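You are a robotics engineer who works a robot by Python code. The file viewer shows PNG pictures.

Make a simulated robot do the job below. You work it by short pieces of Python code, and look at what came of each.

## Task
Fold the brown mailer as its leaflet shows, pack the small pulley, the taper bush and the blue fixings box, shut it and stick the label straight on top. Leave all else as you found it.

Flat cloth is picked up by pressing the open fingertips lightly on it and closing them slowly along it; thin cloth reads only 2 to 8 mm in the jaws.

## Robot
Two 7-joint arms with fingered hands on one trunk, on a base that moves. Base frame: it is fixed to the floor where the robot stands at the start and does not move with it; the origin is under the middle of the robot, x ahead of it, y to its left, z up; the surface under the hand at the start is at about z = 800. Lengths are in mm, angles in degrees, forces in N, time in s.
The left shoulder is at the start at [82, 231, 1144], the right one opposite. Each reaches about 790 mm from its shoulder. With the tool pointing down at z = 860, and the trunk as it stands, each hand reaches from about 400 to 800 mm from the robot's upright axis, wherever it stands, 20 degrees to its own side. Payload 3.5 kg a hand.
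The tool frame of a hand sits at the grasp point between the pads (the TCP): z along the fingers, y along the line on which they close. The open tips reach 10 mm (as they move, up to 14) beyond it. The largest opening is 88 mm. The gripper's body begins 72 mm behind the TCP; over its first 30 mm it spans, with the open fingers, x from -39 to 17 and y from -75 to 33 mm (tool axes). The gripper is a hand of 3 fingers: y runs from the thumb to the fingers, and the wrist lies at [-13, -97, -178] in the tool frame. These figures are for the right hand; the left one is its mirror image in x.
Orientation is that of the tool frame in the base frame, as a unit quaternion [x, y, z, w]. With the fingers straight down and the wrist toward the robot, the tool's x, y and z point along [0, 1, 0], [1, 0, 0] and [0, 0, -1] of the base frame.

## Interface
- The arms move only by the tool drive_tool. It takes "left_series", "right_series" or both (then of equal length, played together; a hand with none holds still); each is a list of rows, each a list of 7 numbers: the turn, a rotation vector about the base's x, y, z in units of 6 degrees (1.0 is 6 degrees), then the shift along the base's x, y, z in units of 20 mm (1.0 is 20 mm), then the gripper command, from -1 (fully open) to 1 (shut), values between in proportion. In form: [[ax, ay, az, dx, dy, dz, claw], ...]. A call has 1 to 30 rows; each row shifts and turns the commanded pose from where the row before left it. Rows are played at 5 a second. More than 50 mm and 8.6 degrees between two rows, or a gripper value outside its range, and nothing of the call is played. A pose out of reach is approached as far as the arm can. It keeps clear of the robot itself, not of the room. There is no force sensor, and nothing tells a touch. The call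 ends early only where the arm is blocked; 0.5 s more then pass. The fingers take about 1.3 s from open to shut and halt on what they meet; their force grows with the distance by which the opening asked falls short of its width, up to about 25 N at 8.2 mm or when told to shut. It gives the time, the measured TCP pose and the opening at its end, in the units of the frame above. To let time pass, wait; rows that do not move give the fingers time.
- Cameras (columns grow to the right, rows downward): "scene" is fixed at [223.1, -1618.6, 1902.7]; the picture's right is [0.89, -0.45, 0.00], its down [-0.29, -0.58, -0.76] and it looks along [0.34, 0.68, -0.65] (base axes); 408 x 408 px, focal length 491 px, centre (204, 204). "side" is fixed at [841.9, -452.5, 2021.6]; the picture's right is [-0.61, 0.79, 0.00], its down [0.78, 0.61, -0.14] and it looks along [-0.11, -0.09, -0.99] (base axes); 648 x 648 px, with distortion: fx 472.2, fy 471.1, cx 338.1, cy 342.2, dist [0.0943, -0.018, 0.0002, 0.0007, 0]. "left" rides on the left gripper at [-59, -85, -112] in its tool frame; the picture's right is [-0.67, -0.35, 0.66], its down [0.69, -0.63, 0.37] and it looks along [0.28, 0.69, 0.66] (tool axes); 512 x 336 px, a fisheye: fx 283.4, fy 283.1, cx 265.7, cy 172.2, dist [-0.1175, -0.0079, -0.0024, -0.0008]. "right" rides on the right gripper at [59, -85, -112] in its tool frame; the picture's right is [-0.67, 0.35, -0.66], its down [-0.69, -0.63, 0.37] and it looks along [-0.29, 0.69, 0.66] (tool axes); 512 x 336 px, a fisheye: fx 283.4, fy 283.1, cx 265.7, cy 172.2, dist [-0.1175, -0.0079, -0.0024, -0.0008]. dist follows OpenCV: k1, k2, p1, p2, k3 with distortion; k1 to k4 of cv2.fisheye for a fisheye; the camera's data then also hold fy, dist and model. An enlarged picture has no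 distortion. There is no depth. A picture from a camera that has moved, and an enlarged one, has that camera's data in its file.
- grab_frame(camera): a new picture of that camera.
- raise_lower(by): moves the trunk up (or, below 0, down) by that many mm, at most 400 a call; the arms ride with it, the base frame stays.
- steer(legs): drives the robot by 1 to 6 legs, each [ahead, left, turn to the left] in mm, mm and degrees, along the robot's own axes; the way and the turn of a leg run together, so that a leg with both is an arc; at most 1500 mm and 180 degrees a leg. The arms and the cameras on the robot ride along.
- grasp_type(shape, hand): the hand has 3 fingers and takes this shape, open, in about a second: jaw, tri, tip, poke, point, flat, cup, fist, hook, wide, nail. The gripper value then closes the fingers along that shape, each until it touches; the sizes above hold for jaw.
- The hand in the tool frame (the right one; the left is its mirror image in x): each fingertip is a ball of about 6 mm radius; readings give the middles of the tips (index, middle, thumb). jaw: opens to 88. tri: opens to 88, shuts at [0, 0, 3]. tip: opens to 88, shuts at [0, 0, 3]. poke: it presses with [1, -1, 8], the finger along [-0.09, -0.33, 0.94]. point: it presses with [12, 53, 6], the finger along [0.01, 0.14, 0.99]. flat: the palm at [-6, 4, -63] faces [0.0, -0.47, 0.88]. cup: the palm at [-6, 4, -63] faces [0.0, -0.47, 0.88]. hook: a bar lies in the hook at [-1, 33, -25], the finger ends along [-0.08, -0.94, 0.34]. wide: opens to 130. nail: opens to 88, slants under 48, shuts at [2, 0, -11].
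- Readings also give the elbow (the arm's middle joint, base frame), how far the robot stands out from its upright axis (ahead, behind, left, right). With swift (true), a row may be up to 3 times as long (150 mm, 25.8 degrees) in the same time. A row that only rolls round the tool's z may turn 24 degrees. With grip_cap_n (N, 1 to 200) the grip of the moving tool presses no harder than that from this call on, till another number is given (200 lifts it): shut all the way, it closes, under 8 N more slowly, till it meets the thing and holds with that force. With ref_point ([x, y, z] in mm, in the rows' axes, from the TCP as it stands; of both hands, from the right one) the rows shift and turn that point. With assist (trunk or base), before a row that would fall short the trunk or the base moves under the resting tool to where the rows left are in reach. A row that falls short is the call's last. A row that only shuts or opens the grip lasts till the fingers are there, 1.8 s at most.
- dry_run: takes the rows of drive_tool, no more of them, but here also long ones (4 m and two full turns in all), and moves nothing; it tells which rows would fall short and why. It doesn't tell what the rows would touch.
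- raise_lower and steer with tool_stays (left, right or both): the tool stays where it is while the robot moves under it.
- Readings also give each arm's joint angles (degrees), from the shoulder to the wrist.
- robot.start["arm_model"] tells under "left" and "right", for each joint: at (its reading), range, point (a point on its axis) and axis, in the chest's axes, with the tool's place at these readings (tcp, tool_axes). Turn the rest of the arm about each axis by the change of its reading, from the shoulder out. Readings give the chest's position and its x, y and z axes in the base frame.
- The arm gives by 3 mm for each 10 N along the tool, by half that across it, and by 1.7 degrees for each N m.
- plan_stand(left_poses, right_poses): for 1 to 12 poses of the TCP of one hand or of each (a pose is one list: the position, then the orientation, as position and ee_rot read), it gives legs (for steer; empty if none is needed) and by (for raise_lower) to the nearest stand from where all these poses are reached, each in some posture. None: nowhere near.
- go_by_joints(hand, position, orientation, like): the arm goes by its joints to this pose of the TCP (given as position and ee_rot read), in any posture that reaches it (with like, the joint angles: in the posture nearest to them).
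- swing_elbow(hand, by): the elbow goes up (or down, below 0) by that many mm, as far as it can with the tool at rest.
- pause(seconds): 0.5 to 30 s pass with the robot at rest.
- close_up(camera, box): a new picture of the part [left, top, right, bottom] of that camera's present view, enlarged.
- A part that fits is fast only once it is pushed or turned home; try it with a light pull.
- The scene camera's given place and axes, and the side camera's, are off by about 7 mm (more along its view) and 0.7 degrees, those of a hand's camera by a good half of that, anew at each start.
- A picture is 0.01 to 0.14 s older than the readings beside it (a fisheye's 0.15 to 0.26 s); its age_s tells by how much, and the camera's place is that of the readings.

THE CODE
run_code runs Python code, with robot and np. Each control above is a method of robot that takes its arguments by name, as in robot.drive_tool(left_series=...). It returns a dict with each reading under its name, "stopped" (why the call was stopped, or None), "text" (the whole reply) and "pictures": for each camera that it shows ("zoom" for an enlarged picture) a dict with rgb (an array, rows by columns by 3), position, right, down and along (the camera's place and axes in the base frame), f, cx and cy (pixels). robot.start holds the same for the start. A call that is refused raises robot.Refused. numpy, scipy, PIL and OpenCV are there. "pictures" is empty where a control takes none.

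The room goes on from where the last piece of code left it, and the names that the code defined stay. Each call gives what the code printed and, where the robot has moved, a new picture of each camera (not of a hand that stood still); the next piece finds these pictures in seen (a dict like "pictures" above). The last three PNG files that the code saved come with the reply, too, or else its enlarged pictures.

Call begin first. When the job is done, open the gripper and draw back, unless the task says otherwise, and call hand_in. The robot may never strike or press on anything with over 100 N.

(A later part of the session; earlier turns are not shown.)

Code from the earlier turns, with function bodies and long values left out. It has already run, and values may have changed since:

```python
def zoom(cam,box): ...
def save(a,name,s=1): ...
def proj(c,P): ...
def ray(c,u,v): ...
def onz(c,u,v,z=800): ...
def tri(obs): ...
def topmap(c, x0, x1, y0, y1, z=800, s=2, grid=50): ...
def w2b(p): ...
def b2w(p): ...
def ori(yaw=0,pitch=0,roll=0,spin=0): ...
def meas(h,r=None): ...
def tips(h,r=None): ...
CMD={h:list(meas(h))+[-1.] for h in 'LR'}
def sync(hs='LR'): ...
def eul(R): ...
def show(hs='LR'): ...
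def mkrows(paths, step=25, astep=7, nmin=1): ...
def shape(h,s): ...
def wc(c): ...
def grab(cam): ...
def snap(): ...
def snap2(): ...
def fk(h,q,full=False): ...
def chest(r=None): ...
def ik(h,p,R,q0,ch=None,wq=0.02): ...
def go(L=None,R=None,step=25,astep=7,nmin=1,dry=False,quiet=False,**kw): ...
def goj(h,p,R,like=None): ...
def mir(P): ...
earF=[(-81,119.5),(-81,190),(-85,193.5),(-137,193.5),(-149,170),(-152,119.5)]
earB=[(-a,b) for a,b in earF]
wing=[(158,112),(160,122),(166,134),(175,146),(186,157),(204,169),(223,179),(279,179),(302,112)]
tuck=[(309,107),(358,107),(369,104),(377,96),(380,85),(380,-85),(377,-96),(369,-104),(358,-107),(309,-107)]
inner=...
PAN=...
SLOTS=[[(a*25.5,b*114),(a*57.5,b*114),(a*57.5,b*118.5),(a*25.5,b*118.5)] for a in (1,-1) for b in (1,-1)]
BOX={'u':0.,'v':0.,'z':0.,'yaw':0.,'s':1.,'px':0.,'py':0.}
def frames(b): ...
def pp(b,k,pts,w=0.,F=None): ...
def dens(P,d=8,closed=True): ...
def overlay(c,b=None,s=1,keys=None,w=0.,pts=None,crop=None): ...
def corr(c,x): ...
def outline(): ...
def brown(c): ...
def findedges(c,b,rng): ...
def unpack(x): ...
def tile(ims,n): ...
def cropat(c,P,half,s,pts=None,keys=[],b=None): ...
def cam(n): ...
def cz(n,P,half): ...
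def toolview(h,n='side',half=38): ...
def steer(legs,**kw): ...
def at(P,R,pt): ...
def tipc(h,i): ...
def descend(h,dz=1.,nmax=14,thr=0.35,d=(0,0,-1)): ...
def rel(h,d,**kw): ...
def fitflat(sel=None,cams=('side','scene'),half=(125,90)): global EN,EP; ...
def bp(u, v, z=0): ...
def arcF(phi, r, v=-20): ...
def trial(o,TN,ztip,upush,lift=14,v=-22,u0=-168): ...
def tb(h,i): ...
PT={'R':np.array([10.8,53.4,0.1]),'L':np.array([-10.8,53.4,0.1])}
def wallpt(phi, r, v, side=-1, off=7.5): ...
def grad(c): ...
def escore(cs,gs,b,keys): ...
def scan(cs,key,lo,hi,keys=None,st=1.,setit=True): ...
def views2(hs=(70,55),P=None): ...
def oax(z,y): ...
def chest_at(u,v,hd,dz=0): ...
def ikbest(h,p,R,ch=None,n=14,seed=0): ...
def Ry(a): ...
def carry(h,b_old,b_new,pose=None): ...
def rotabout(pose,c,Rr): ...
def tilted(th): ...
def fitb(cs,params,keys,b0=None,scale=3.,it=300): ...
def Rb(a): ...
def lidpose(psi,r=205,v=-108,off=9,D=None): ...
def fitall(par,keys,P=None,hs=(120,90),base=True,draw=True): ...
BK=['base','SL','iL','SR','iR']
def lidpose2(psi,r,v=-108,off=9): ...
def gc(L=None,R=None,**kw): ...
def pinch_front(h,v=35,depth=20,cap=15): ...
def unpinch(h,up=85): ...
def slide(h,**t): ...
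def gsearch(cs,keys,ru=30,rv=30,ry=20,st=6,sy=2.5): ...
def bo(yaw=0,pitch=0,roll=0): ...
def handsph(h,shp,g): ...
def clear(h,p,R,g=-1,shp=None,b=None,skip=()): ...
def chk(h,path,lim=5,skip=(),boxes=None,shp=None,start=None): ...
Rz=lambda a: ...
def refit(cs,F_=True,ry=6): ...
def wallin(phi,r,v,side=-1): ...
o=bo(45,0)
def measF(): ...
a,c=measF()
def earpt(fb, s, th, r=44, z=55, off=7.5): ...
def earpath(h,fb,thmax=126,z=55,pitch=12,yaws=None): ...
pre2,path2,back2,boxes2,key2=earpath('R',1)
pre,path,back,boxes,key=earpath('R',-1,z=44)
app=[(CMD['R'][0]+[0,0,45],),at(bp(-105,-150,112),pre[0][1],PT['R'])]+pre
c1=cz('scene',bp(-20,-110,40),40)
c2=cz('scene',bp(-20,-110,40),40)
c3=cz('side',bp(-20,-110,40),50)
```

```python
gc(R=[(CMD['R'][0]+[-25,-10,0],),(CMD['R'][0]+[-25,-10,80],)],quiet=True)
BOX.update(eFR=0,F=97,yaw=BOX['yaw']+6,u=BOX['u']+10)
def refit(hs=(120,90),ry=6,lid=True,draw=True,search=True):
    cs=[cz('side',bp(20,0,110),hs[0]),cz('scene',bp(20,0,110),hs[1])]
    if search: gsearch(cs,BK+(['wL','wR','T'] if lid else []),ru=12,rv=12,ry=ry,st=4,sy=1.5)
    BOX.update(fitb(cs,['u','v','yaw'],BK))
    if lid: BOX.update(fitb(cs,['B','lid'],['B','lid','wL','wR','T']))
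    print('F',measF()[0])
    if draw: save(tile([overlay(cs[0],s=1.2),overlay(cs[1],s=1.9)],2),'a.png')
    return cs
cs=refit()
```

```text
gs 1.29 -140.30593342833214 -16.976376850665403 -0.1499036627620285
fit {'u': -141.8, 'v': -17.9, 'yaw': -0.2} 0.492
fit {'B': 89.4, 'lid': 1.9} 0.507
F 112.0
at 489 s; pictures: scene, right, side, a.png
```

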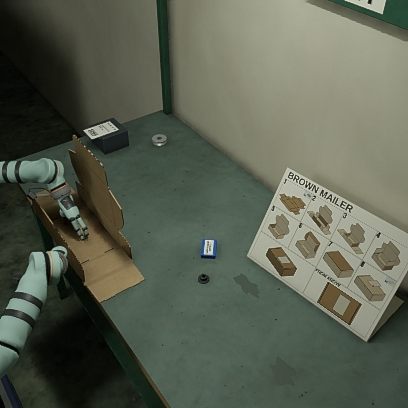

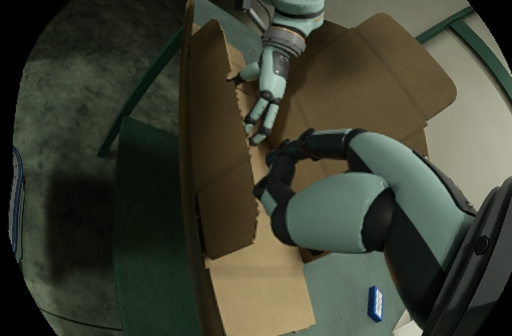

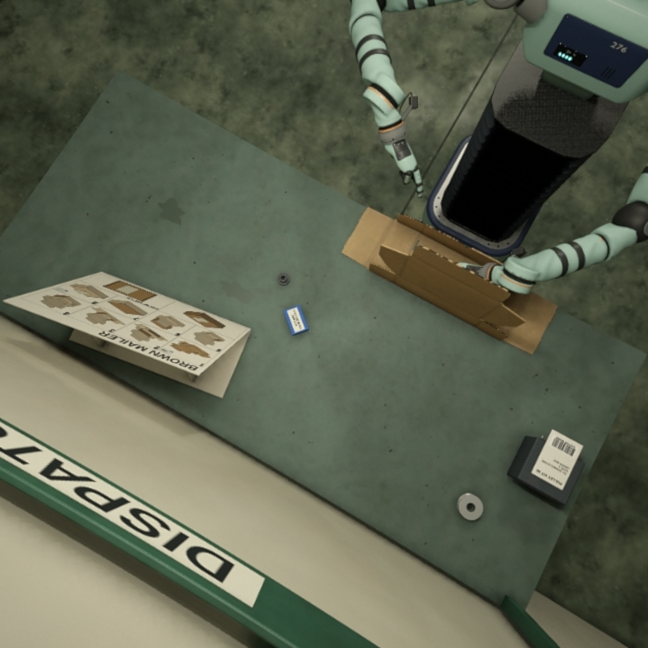

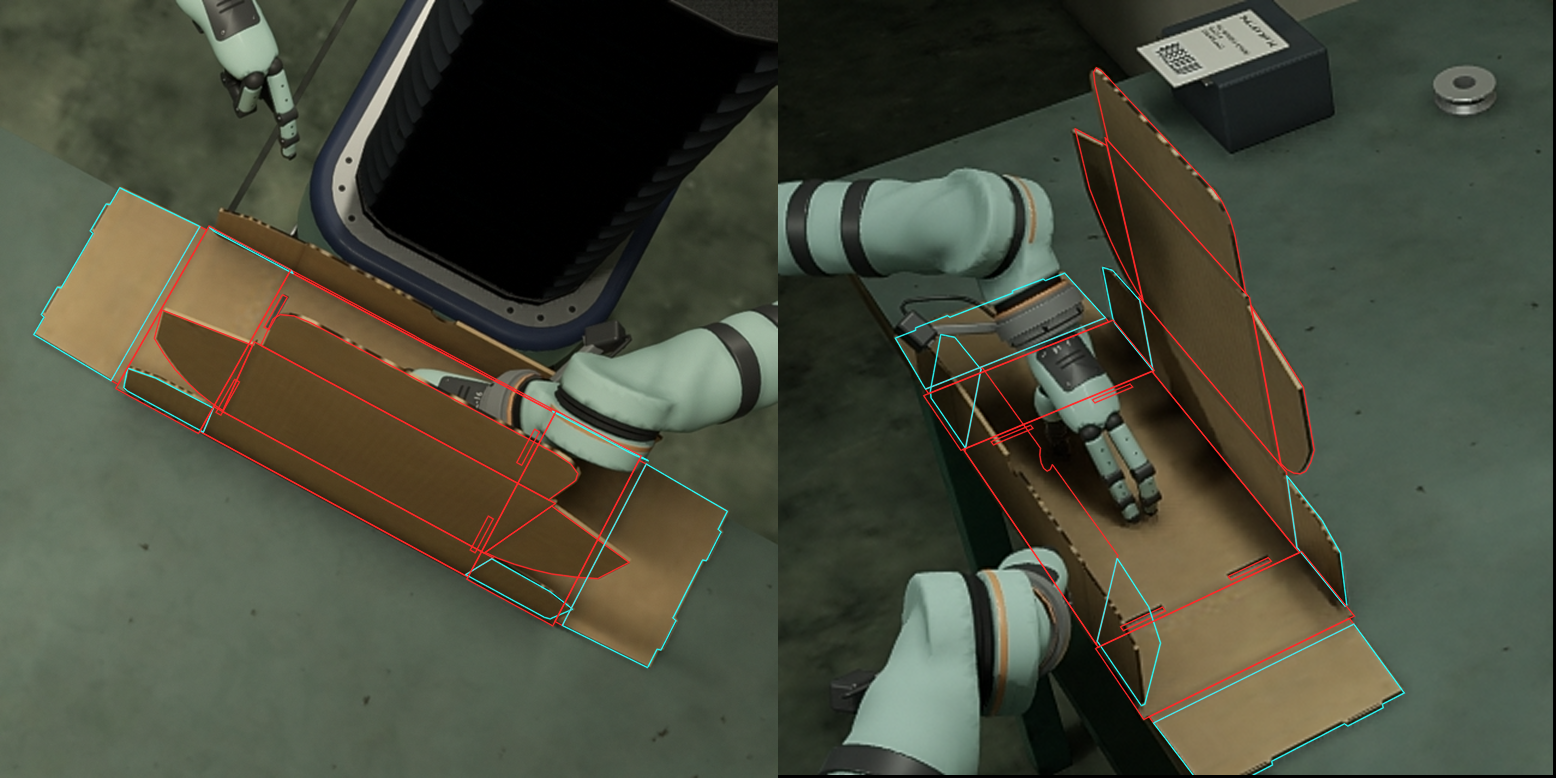

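```python
FREE={'F':[PAN['F'][3][1:-1]],'T':[tuck],'B':[[(78,119.5),(155.5,119.5)],[(78,-119.5),(155.5,-119.5)]]}
for n,m in (('L',lambda P:P),('R',mir)):
    FREE['eF'+n]=[m(earF[2:])]; FREE['eB'+n]=[m(earB[2:])]; FREE['w'+n]=[m(wing)]; FREE['i'+n]=[m(inner)]
    FREE['S'+n]=[m([(-80,122.5),(-80,199.5),(-76,199.5)]),m([(80,122.5),(80,199.5),(76,199.5)])]
def escore(cs,gs,b,keys):
    F=frames(b); tot=0;n=0
    for k in keys:
      for poly in (FREE[k] if k in FREE else [list(PAN[k][3])+[PAN[k][3][0]]]+([s+[s[0]] for s in SLOTS] if k=='base' else [])):
        P=dens(poly,4,closed=False)
        if len(P)<3: continue
        P3=pp(b,k,P,0,F)
        for c,(gx,gy) in zip(cs,gs):
            uv=proj(c,P3); t=np.diff(uv,axis=0); uv=(uv[1:]+uv[:-1])/2; t/=np.linalg.norm(t,axis=1)[:,None]+1e-9
            u=np.round(uv).astype(int); ok=(u[:,0]>0)&(u[:,1]>0)&(u[:,0]<gx.shape[1])&(u[:,1]<gx.shape[0]); u=u[ok]; t=t[ok]
            g=np.linalg.norm(gx[u[:,1],u[:,0]]*t[:,1:]-gy[u[:,1],u[:,0]]*t[:,:1],axis=1); tot+=np.minimum(g,0.8).sum(); n+=len(P)
    return tot/n
def measF():
    cs=[cz('side',bp(-78,-40,60),60),cz('scene',bp(-78,-40,60),50),cam('right'),cam('left')]; a=scan(cs,'F',76,112,['F'],st=.5); return a,cs
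a,cs=measF(); print(a)
save(tile([overlay(cs[1],s=1.3,keys=['F','eFR']),overlay(cs[2],s=1.55,keys=['F','eFR'])],2),'a.png')
```

```text
92.5
at 494 s; pictures: a.png
```

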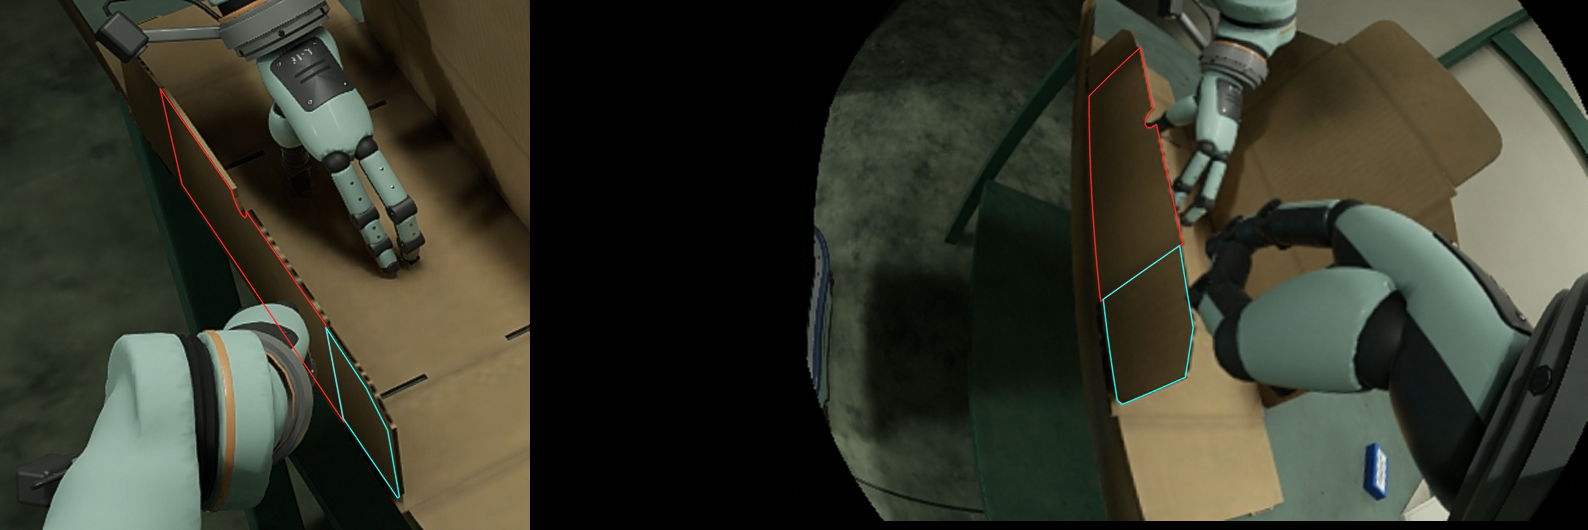

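```python
rel('L',[0,0,15],quiet=True)
gc(L=[(bp(-35,-10,22),bo(-90))],step=15,quiet=True); go(L=[(bp(-35,-10,8.5),)],step=5,quiet=True)
gc(L=[(bp(-59,-10,8.5),)],step=5,quiet=True); go(L=[(bp(-59,-10,6),)],step=5)
print({k:round(v) for k,v in clear('L',*CMD['L'],b=dict(BOX,F=90)).items() if v<8 and k[1]=='F'})
cs=refit(lid=False,draw=False,search=False)
def earpath(h,fb,A,z=13,r=60,pitch=8,yaws=None,off=7.5):
    s=1 if h=='L' else -1; key='e'+('F' if fb<0 else 'B')+h
    y0,y1=yaws or ((45,70) if fb<0 else (95,85))
    os_=[bo(-s*(y0+(y1-y0)*a/126),pitch) for a in A]
    return [at(earpt(fb,s,a,r=r,z=z,off=off),o,PT[h]) for a,o in zip(A,os_)],[dict(BOX,**{key:a},F=90,B=90) for a in A]
path,boxes=earpath('R',-1,np.arange(0,130,10)); chk('R',path,boxes=boxes)
pre,_=earpath('R',-1,[0],off=22); pre0,_=earpath('R',-1,[0],off=22,z=100)
chk('R',pre0+pre); gc(R=pre0+pre,quiet=True)
go(R=path[:5],step=6)
c1=cz('scene',bp(-40,-130,40),36); c2=cz('side',bp(-40,-130,40),45)
print(measF()[0],scan([c1,c2,cam('right')],'eFR',-5,60))
save(tile([overlay(c1,s=1.6,keys=['F','eFR','base']),overlay(c2,s=1,keys=['F','eFR','base'])],2),'a.png')
```

```text
L p [-198.6  -29.7   10.4] ypr [-89.8   1.1   0.3] err [ 2.2 -2.   4.4] aerr 1.2 w 81.7 jaw tips [[-202.9, -79.6, 8.5], [-189.8, -80.6, 8.4], [-199.1, 20.4, 8.6]] q [65, 20, -45, 69, 101, -81, -23]
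{('palm', 'F'): 1, ('th1', 'F'): 2, ('ix1', 'F'): 3, ('ix2', 'F'): 4, ('ixtip', 'F'): 7}
fit {'u': -142.2, 'v': -16.8, 'yaw': -0.1} 0.577
F 89.0
near R {'ixtip/eFR': (0, 12), 'ixtip/SR': (4, 1), 'ixtip/base': (4, 10)}
near R {}
R p [-210.  -236.6    5.7] ypr [53.   8.2 -0.2] err [ 1.1 -0.9  0. ] aerr 0.3 w 0.2 point tips [[-188.1, -188.6, 11.7], [-211.5, -251.5, 53.7], [-208.3, -209.5, 32.2]] q [34, 56, -27, 98, 96, -60, -12]
89.0 39.0
at 508 s; pictures: scene, right, left, side, a.png
```

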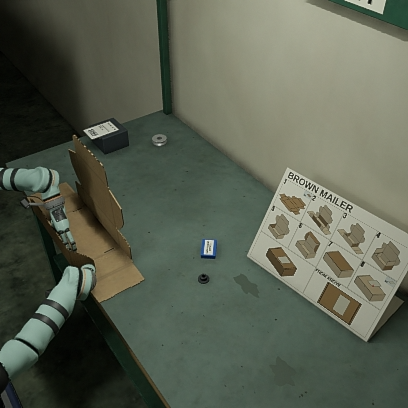

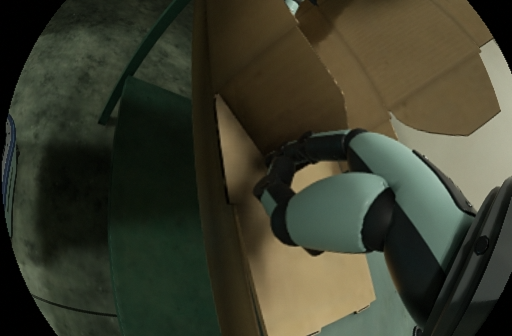

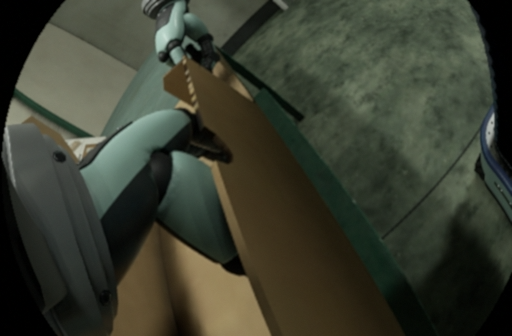

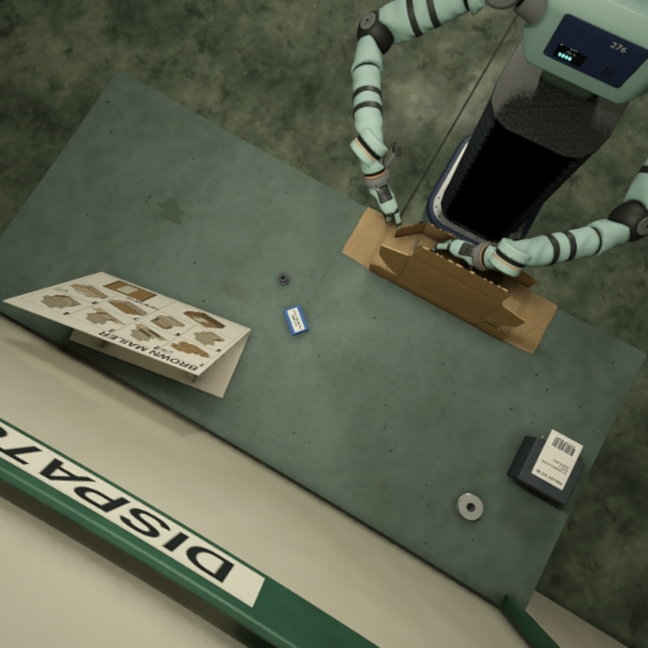

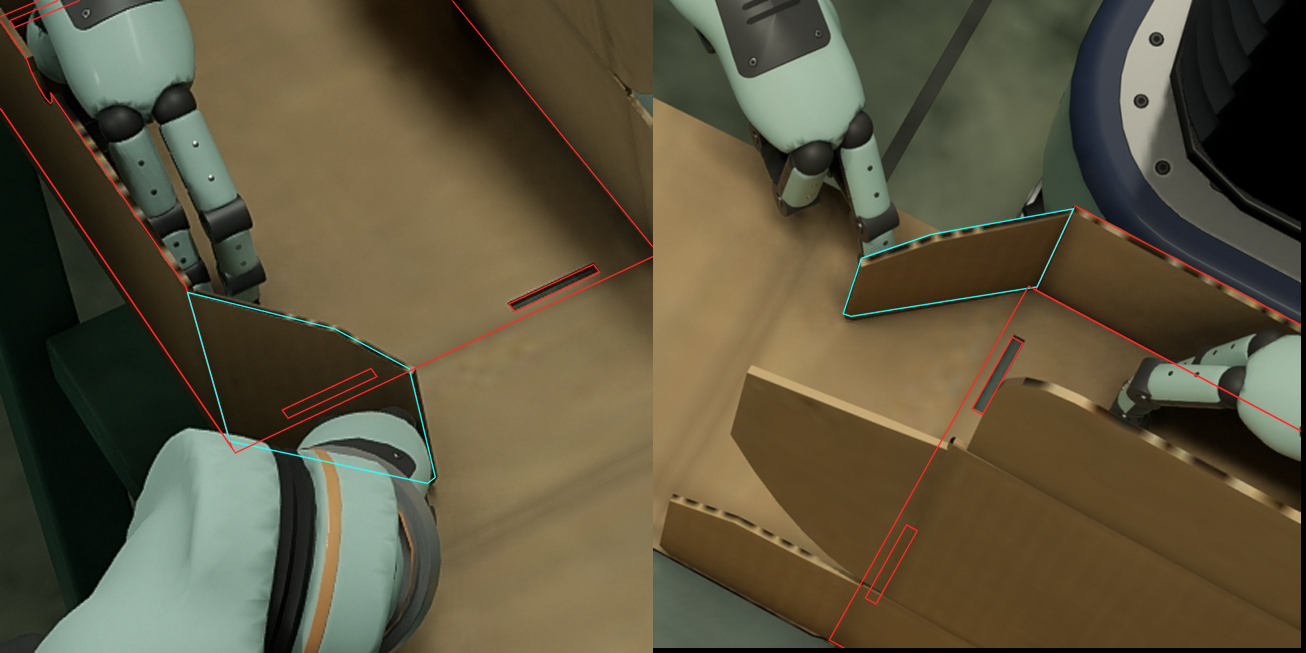

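```python
path,_=earpath('R',-1,[50,60,70,80,90,100,110,120,129],z=16)
go(R=path,step=7); robot.pause(seconds=.5)
c2=cz('side',bp(-40,-130,40),45); print('pushed',scan([c2,cam('left')],'eFR',90,140))
back,_=earpath('R',-1,[115,100,85,70],z=16,off=10); go(R=back,step=10,quiet=True); robot.pause(seconds=1)
c1=cz('scene',bp(-40,-130,40),36); c2=cz('side',bp(-40,-130,40),45)
print(measF()[0],scan([c1,c2,cam('right')],'eFR',60,110))
save(tile([overlay(c1,s=1.6,keys=['F','eFR','base']),overlay(c2,s=1,keys=['F','eFR','base'])],2),'a.png')
```

```text
R p [-177.  -159.5    8.6] ypr [70.2  8.   0.2] err [-0.5 -1.7 -0.1] aerr 0.3 w 80.7 point tips [[-171.1, -107.3, 16.0], [-173.6, -174.2, 56.6], [-183.2, -133.2, 35.1]] q [48, 44, -34, 82, 107, -72, -26]
pushed 93.0
90.5 96.0
at 525 s; pictures: scene, right, left, side, a.png
```

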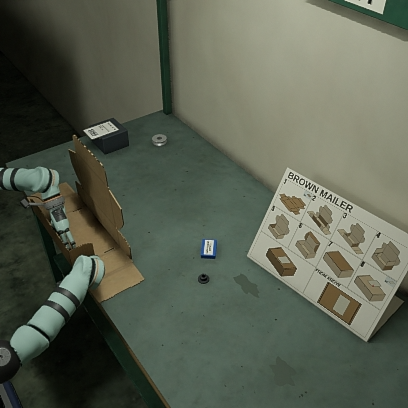

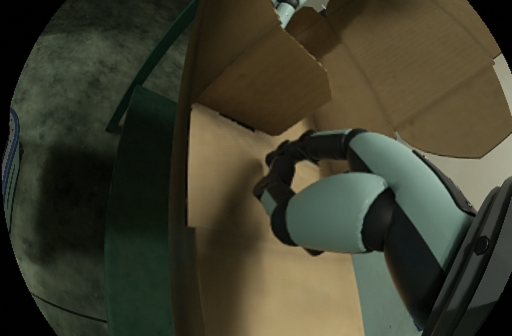

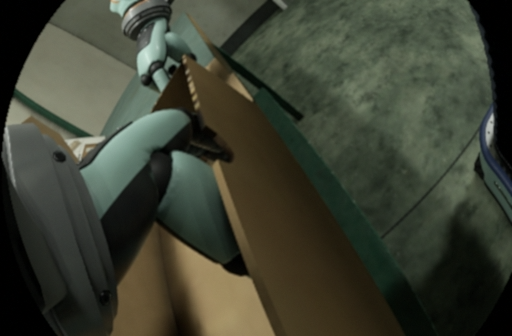

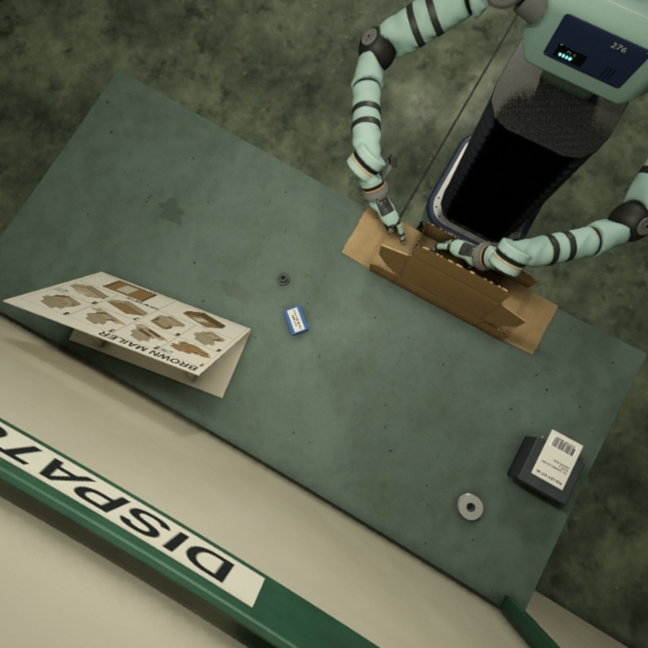

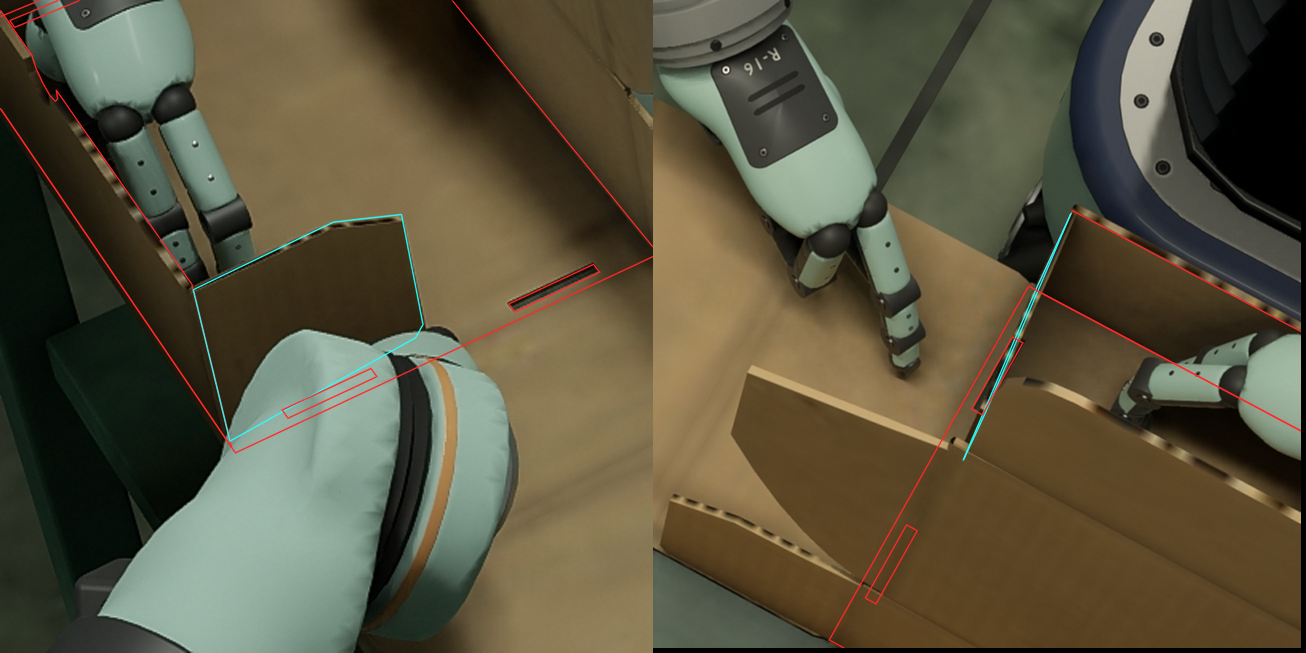

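```python
def earback(h,fb,frm,to,z=61,r=42):
    s=1 if h=='L' else -1; o=bo(-s*80,0); key='e'+('F' if fb<0 else 'B')+h
    t=CMD[h][0]+CMD[h][1].apply(PT[h]); P=lambda a,zz,off=-7.5: at(earpt(fb,s,a,r=r,z=zz,off=off),o,PT[h])
    app=[at([t[0],t[1]+s*6,100],o,PT[h]),P(frm,100,-14),P(frm,z,-14)]
    chk(h,app); gc(**{h:app},quiet=True,step=20)
    go(**{h:[P(frm,z),P(to,z),P(to,z,-12),P(to,100,-12)]},step=7,quiet=True)
def measE(key,lo=60,hi=110):
    s=1 if key[2]=='L' else -1; fb=-1 if key[1]=='F' else 1; P=bp(fb*40,s*125,40)
    cs=[cz('scene',P,36),cz('side',P,45),cam('right'),cam('left')]; a=scan(cs,key,lo,hi); print(key,a); return cs
def showE(cs,keys): save(tile([overlay(cs[0],s=1.5,keys=keys),overlay(cs[1],s=.945,keys=keys)],2),'a.png')
earback('R',-1,96,83)
gc(R=[at(bp(-30,-240,110),bo(80,5),PT['R'])],quiet=True)
rel('L',[8,0,0],quiet=True,step=4); rel('L',[0,0,20],quiet=True)
steer([[105,-15,0]],tool_stays='both')
gc(L=[(bp(5,0,25),bo(-90)),(bp(5,0,8),)],step=8,quiet=True); gc(L=[(bp(24,0,8),)],step=5,quiet=True); go(L=[(bp(24,0,6),)],step=5)
cs=refit(search=False); measE('eFR')
```

```text
near R {'ixtip/eFR': (3, 2), 'ix2/eFR': (2, 2)}
robot at [-630.4  -11.5] -0.29999999999999893 None []
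L p [-119.6  -17.4   11.2] ypr [-90.6   1.2   0.3] err [-1.5 -0.6  5.2] aerr 1.3 w 82.0 jaw tips [[-124.6, -67.2, 9.4], [-111.3, -68.5, 9.5], [-118.9, 33.8, 8.7]] q [61, 27, -46, 80, 102, -81, -19]
fit {'u': -141.4, 'v': -16.9, 'yaw': 0.0} 0.554
fit {'B': 87.3, 'lid': 2.3} 0.529
F 88.5
eFR 84.0
at 546 s; pictures: scene, right, left, side, a.png
```

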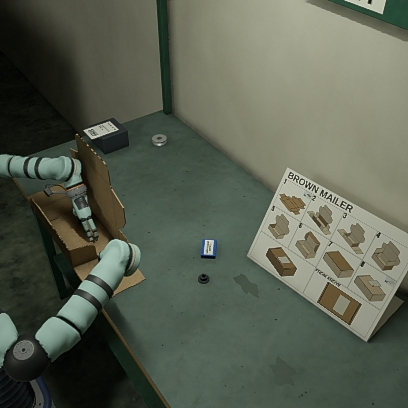

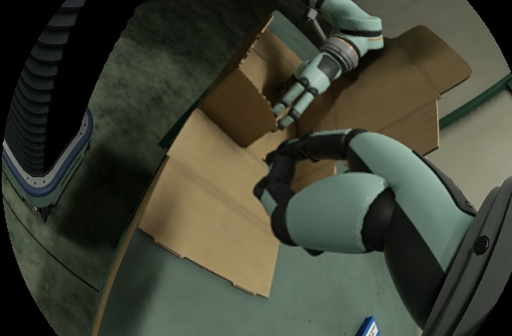

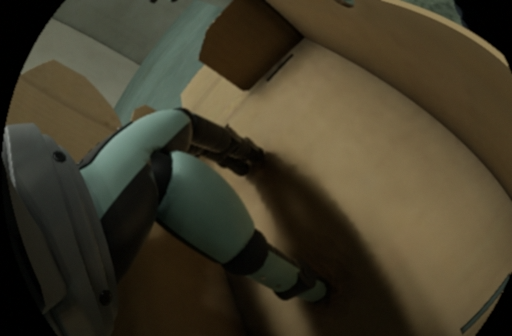

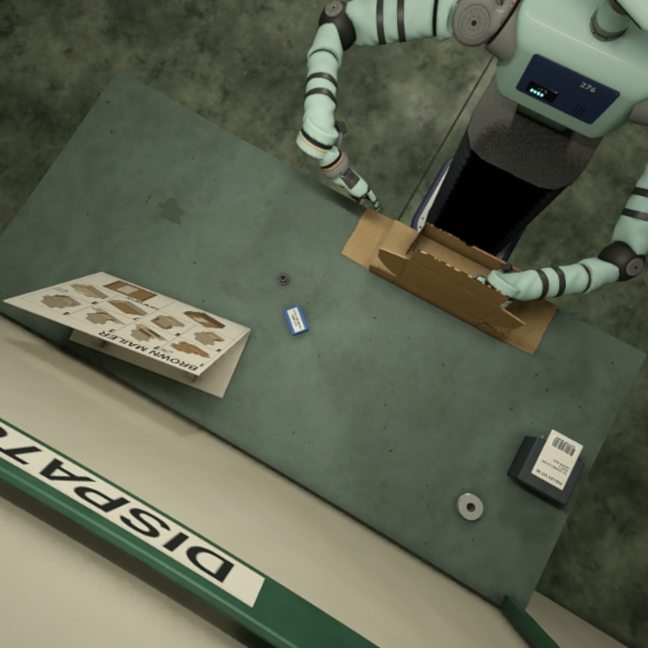

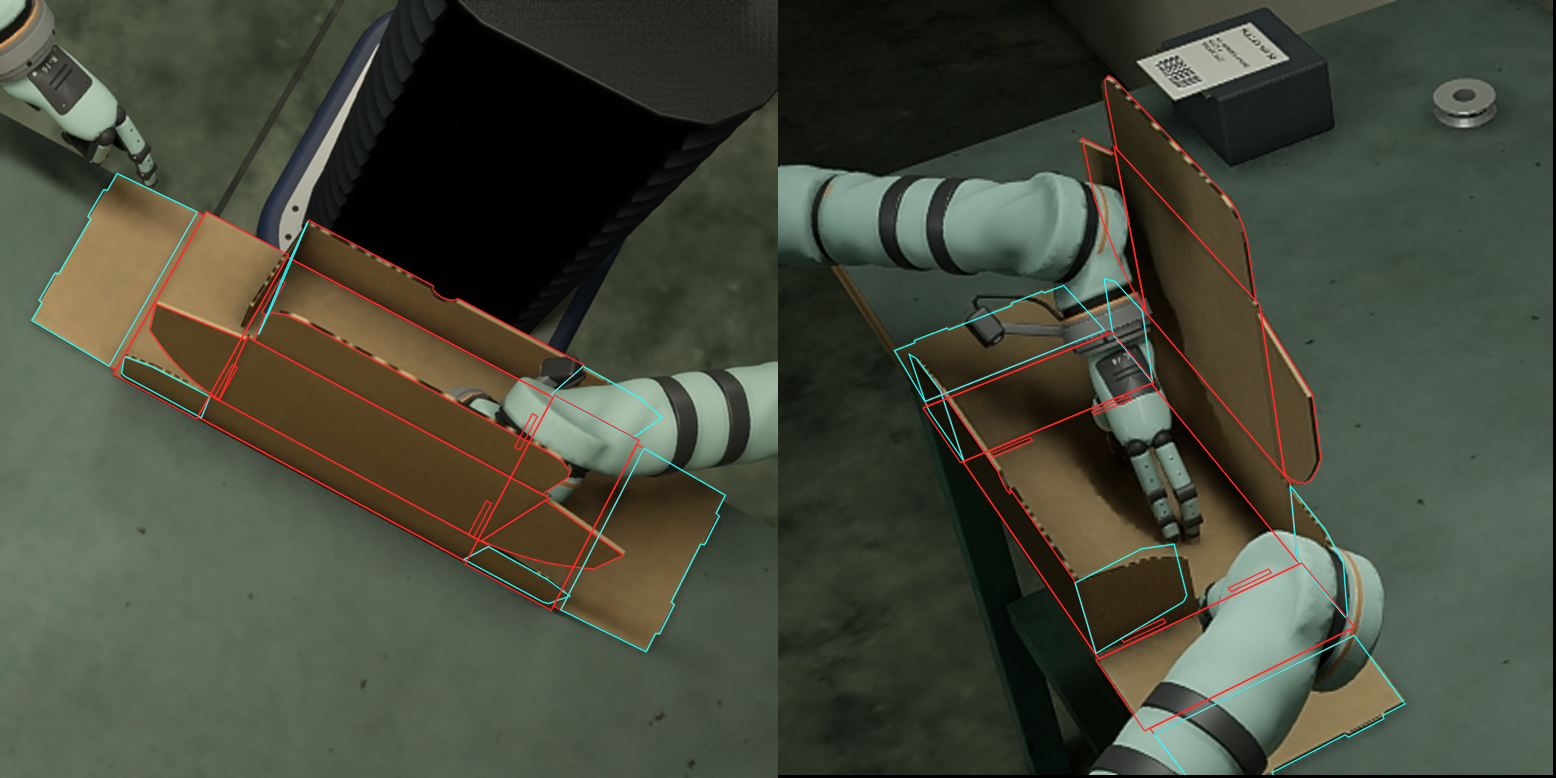

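```python
A=np.arange(0,121,10)
path,boxes=earpath('R',1,A,yaws=(92,80),z=14); boxes=[dict(b_,B=BOX['B']) for b_ in boxes]; chk('R',path,boxes=boxes)
pre,_=earpath('R',1,[0],off=20,yaws=(92,80),z=14)
app=[at(bp(60,-250,70),pre[0][1],PT['R']),at(bp(98,-225,25),pre[0][1],PT['R'])]+pre
chk('R',app); go(R=app+path,dry=True,step=45,astep=8)
```

```text
near R {'ix1/eBR': (1, 0), 'ix2/eBR': (-1, 0), 'ixtip/eBR': (-1, 0)}
near R {}
20 ['every row is in reach']
at 546 s; pictures: scene, side
```

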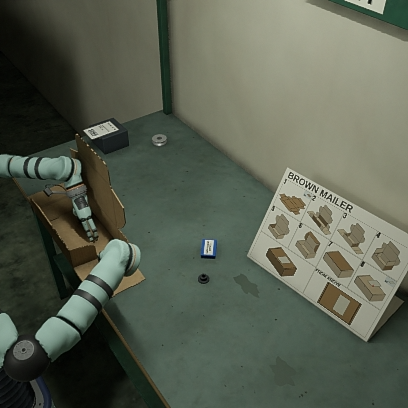

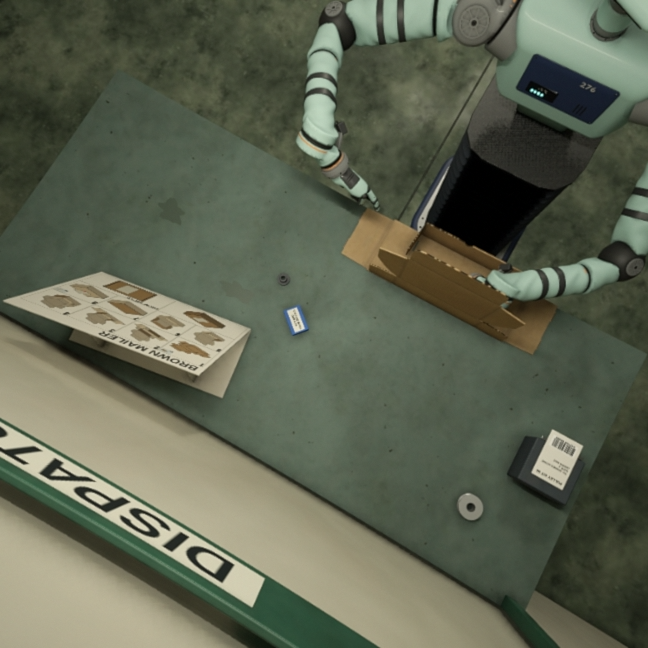

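```python
path,_=earpath('R',1,np.arange(0,121,10),yaws=(98,80),z=14)
gc(R=app,quiet=True); go(R=path[:5],step=6,quiet=True)
cs=measE('eBR',0,60); i1=overlay(cs[1],s=.945,keys=['B','eBR','base'])
if BOX['eBR']>28:
    go(R=path[5:],step=7); robot.pause(seconds=.5)
    back,_=earpath('R',1,[105,90,75,65],z=16,off=10,yaws=(98,80)); go(R=back,step=10,quiet=True); robot.pause(seconds=1)
    cs=measE('eBR')
save(tile([i1,overlay(cs[1],s=.945,keys=['B','eBR','eFR','base']),overlay(cs[2],s=1.3,keys=['eBR','eFR','base'])],3),'a.png')
```

```text
eBR 47.0
R p [-118.3 -164.7    6.9] ypr [81.3  8.1 -0.2] err [-1.4  2.1  0.2] aerr 0.5 w 0.0 point tips [[-122.4, -110.0, 15.2], [-112.5, -178.4, 54.9], [-129.5, -140.0, 33.3]] q [45, 46, -33, 89, 112, -78, -31]
eBR 80.0
at 562 s; pictures: scene, right, side, a.png
```

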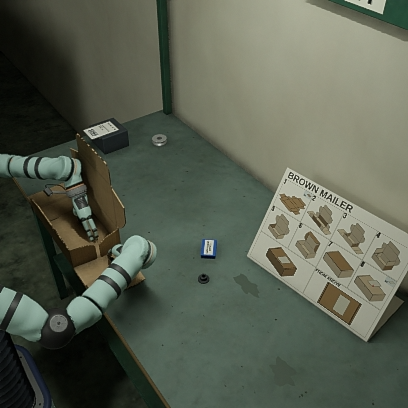

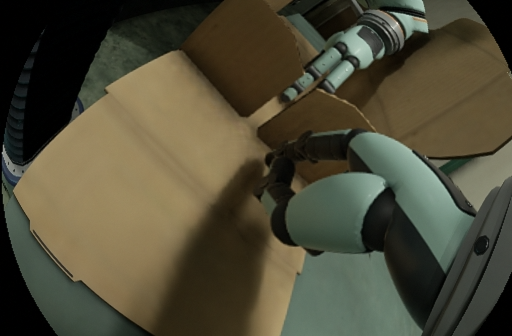

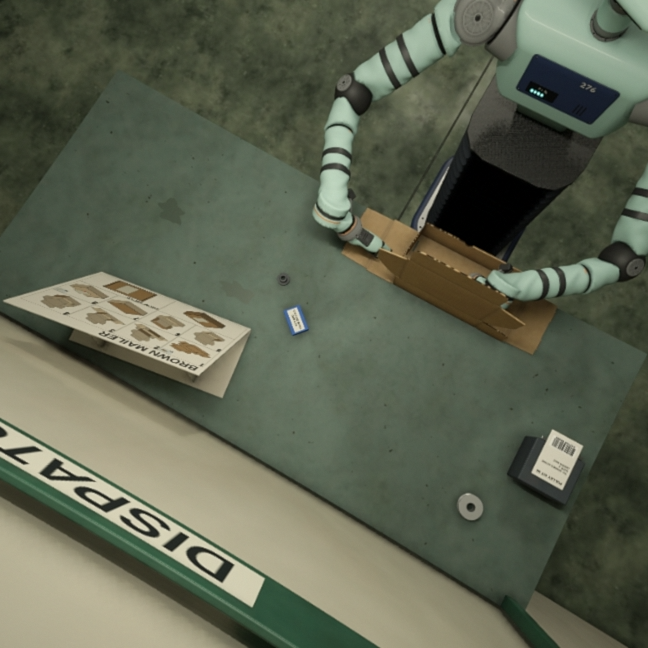

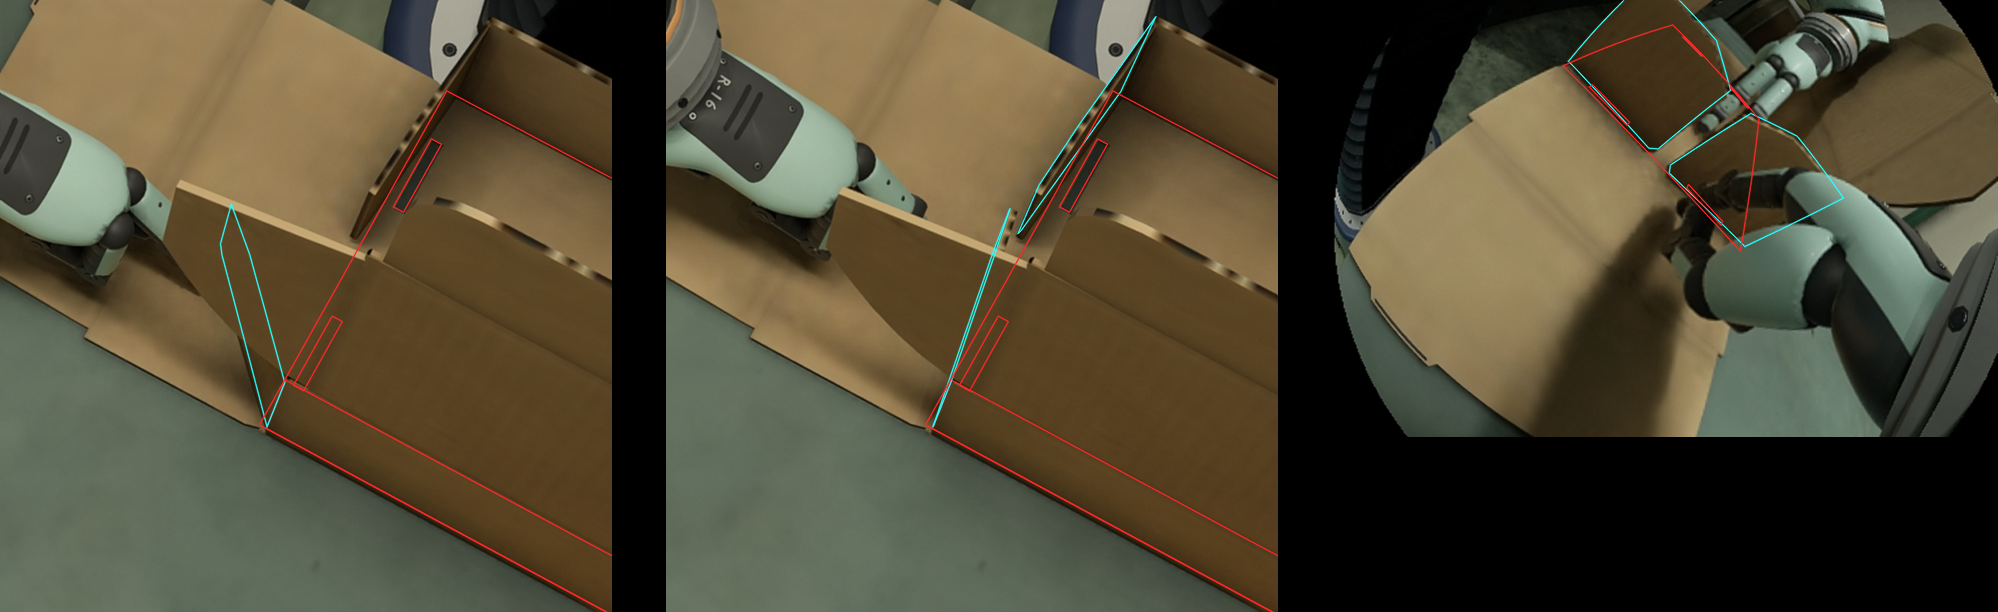

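```python
p1,_=earpath('R',1,[75,88.5,70],z=16,yaws=(98,80)); p2,_=earpath('R',-1,[70,88,70],z=16)
go(R=p1,step=6,quiet=True); gc(R=p2[:1],quiet=True); go(R=p2[1:],step=6,quiet=True)
gc(R=[at(bp(-10,-200,100),bo(80,0),PT['R'])],quiet=True)
measE('eFR'); measE('eBR')
# swap
gc(L=[(bp(8,0,10),),(bp(0,10,110),),(bp(-10,230,130),bo(-80))],step=15,quiet=True)
shape('R','jaw'); shape('L','point')
hp=[(bp(-25,-130,140),bo(88),-1),(bp(-30,10,140),bo(90)),(bp(-35,10,22),)]
chk('R',hp); gc(R=hp,step=20,quiet=True); go(R=[(bp(-35,10,8.5),)],step=5,quiet=True)
gc(R=[(bp(-59,10,8.5),)],step=5,quiet=True); go(R=[(bp(-59,10,6),)],step=5)
cs=refit(search=False)
```

```text
eFR 87.0
eBR 83.0
near R {}
R p [-201.7   -4.7   10.4] ypr [90.   0.9 -0.3] err [-1.3  2.2  4.4] aerr 0.9 w 83.0 jaw tips [[-206.8, 45.8, 8.7], [-192.7, 45.9, 8.4], [-201.6, -55.5, 8.2]] q [56, 34, -52, 102, 94, -77, -4]
fit {'u': -141.4, 'v': -15.6, 'yaw': 0.2} 0.581
fit {'B': 87.3, 'lid': 2.0} 0.538
F 86.0
at 587 s; pictures: scene, right, left, side, a.png
```

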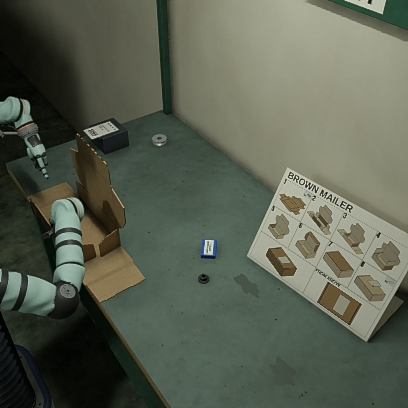

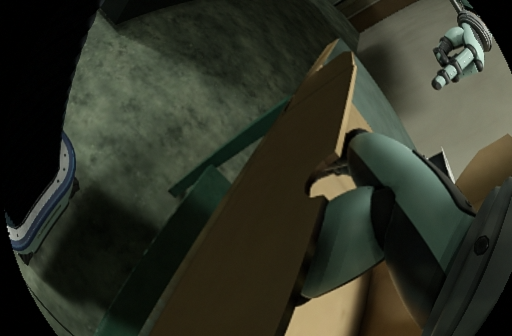

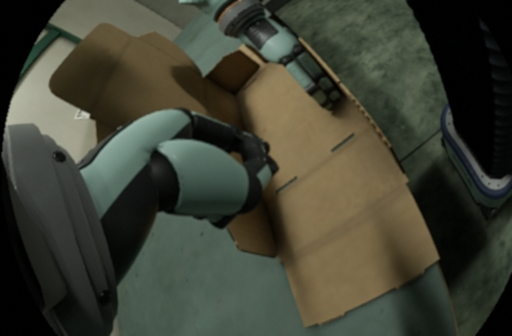

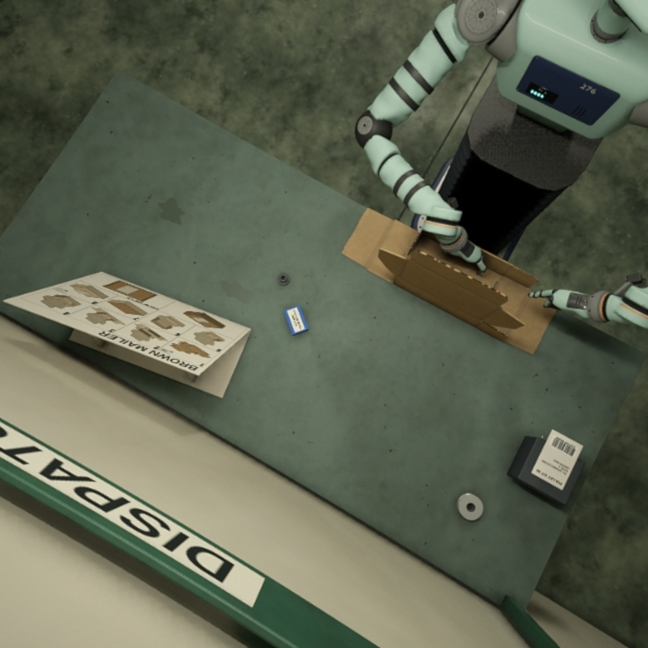

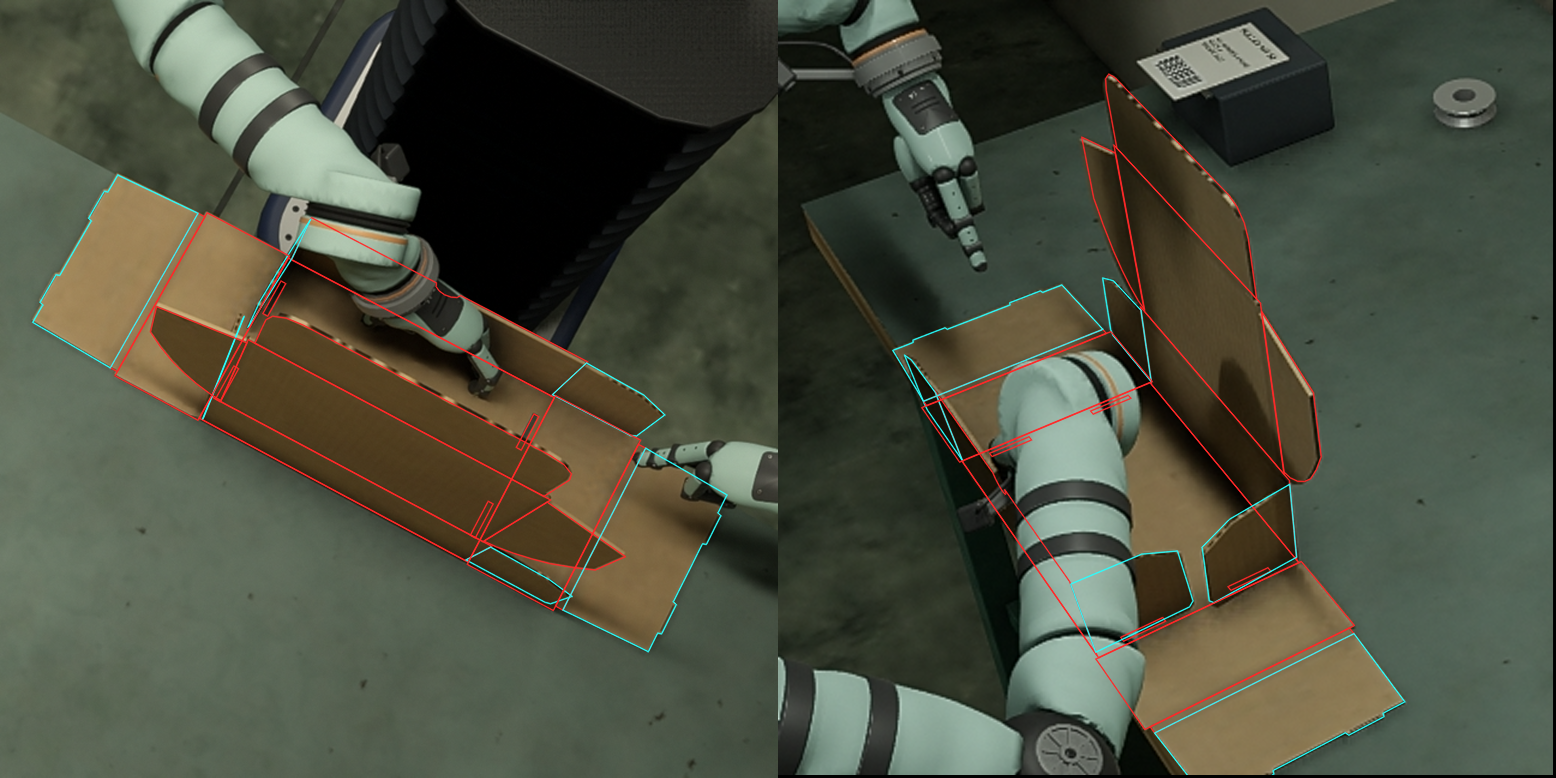

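```python
print(tipc('L',0))
YW=(55,72)
path,boxes=earpath('L',-1,list(np.arange(0,120,10))+[121],yaws=YW,z=14); chk('L',path,boxes=boxes)
pre,_=earpath('L',-1,[0],off=22,yaws=YW,z=14); pre0,_=earpath('L',-1,[0],off=22,z=100,yaws=YW)
chk('L',pre0+pre); go(L=pre0+pre+path,dry=True,step=45,astep=8)
gc(L=pre0+pre,quiet=True); go(L=path[:5],step=6,quiet=True)
cs=measE('eFL',0,60)
if BOX['eFL']>28:
    go(L=path[5:],step=7); robot.pause(seconds=.5)
    back,_=earpath('L',-1,[105,90,75,65],z=16,off=10,yaws=YW); go(L=back,step=10,quiet=True); robot.pause(seconds=1)
    cs=measE('eFL')
save(tile([overlay(cs[1],s=.8,keys=['F','eFL','base']),overlay(cs[3],s=1.5,keys=['eFL','base'])],2),'a.png')
```

```text
[-11.   49.3   1.7]
near L {'ix2/eFL': (4, 0), 'ixtip/eFL': (0, 0)}
near L {}
19 ['every row is in reach']
eFL 41.0
L p [-171.1  133.8    6.2] ypr [-71.   8.   0.] err [ 0.2  0.9 -0.5] aerr 0.1 w 0.4 point tips [[-165.7, 81.1, 13.8], [-167.7, 148.4, 53.1], [-177.2, 107.2, 31.9]] q [35, 52, -33, 109, 97, -66, -13]
eFL 80.0
at 600 s; pictures: scene, left, side, a.png
```

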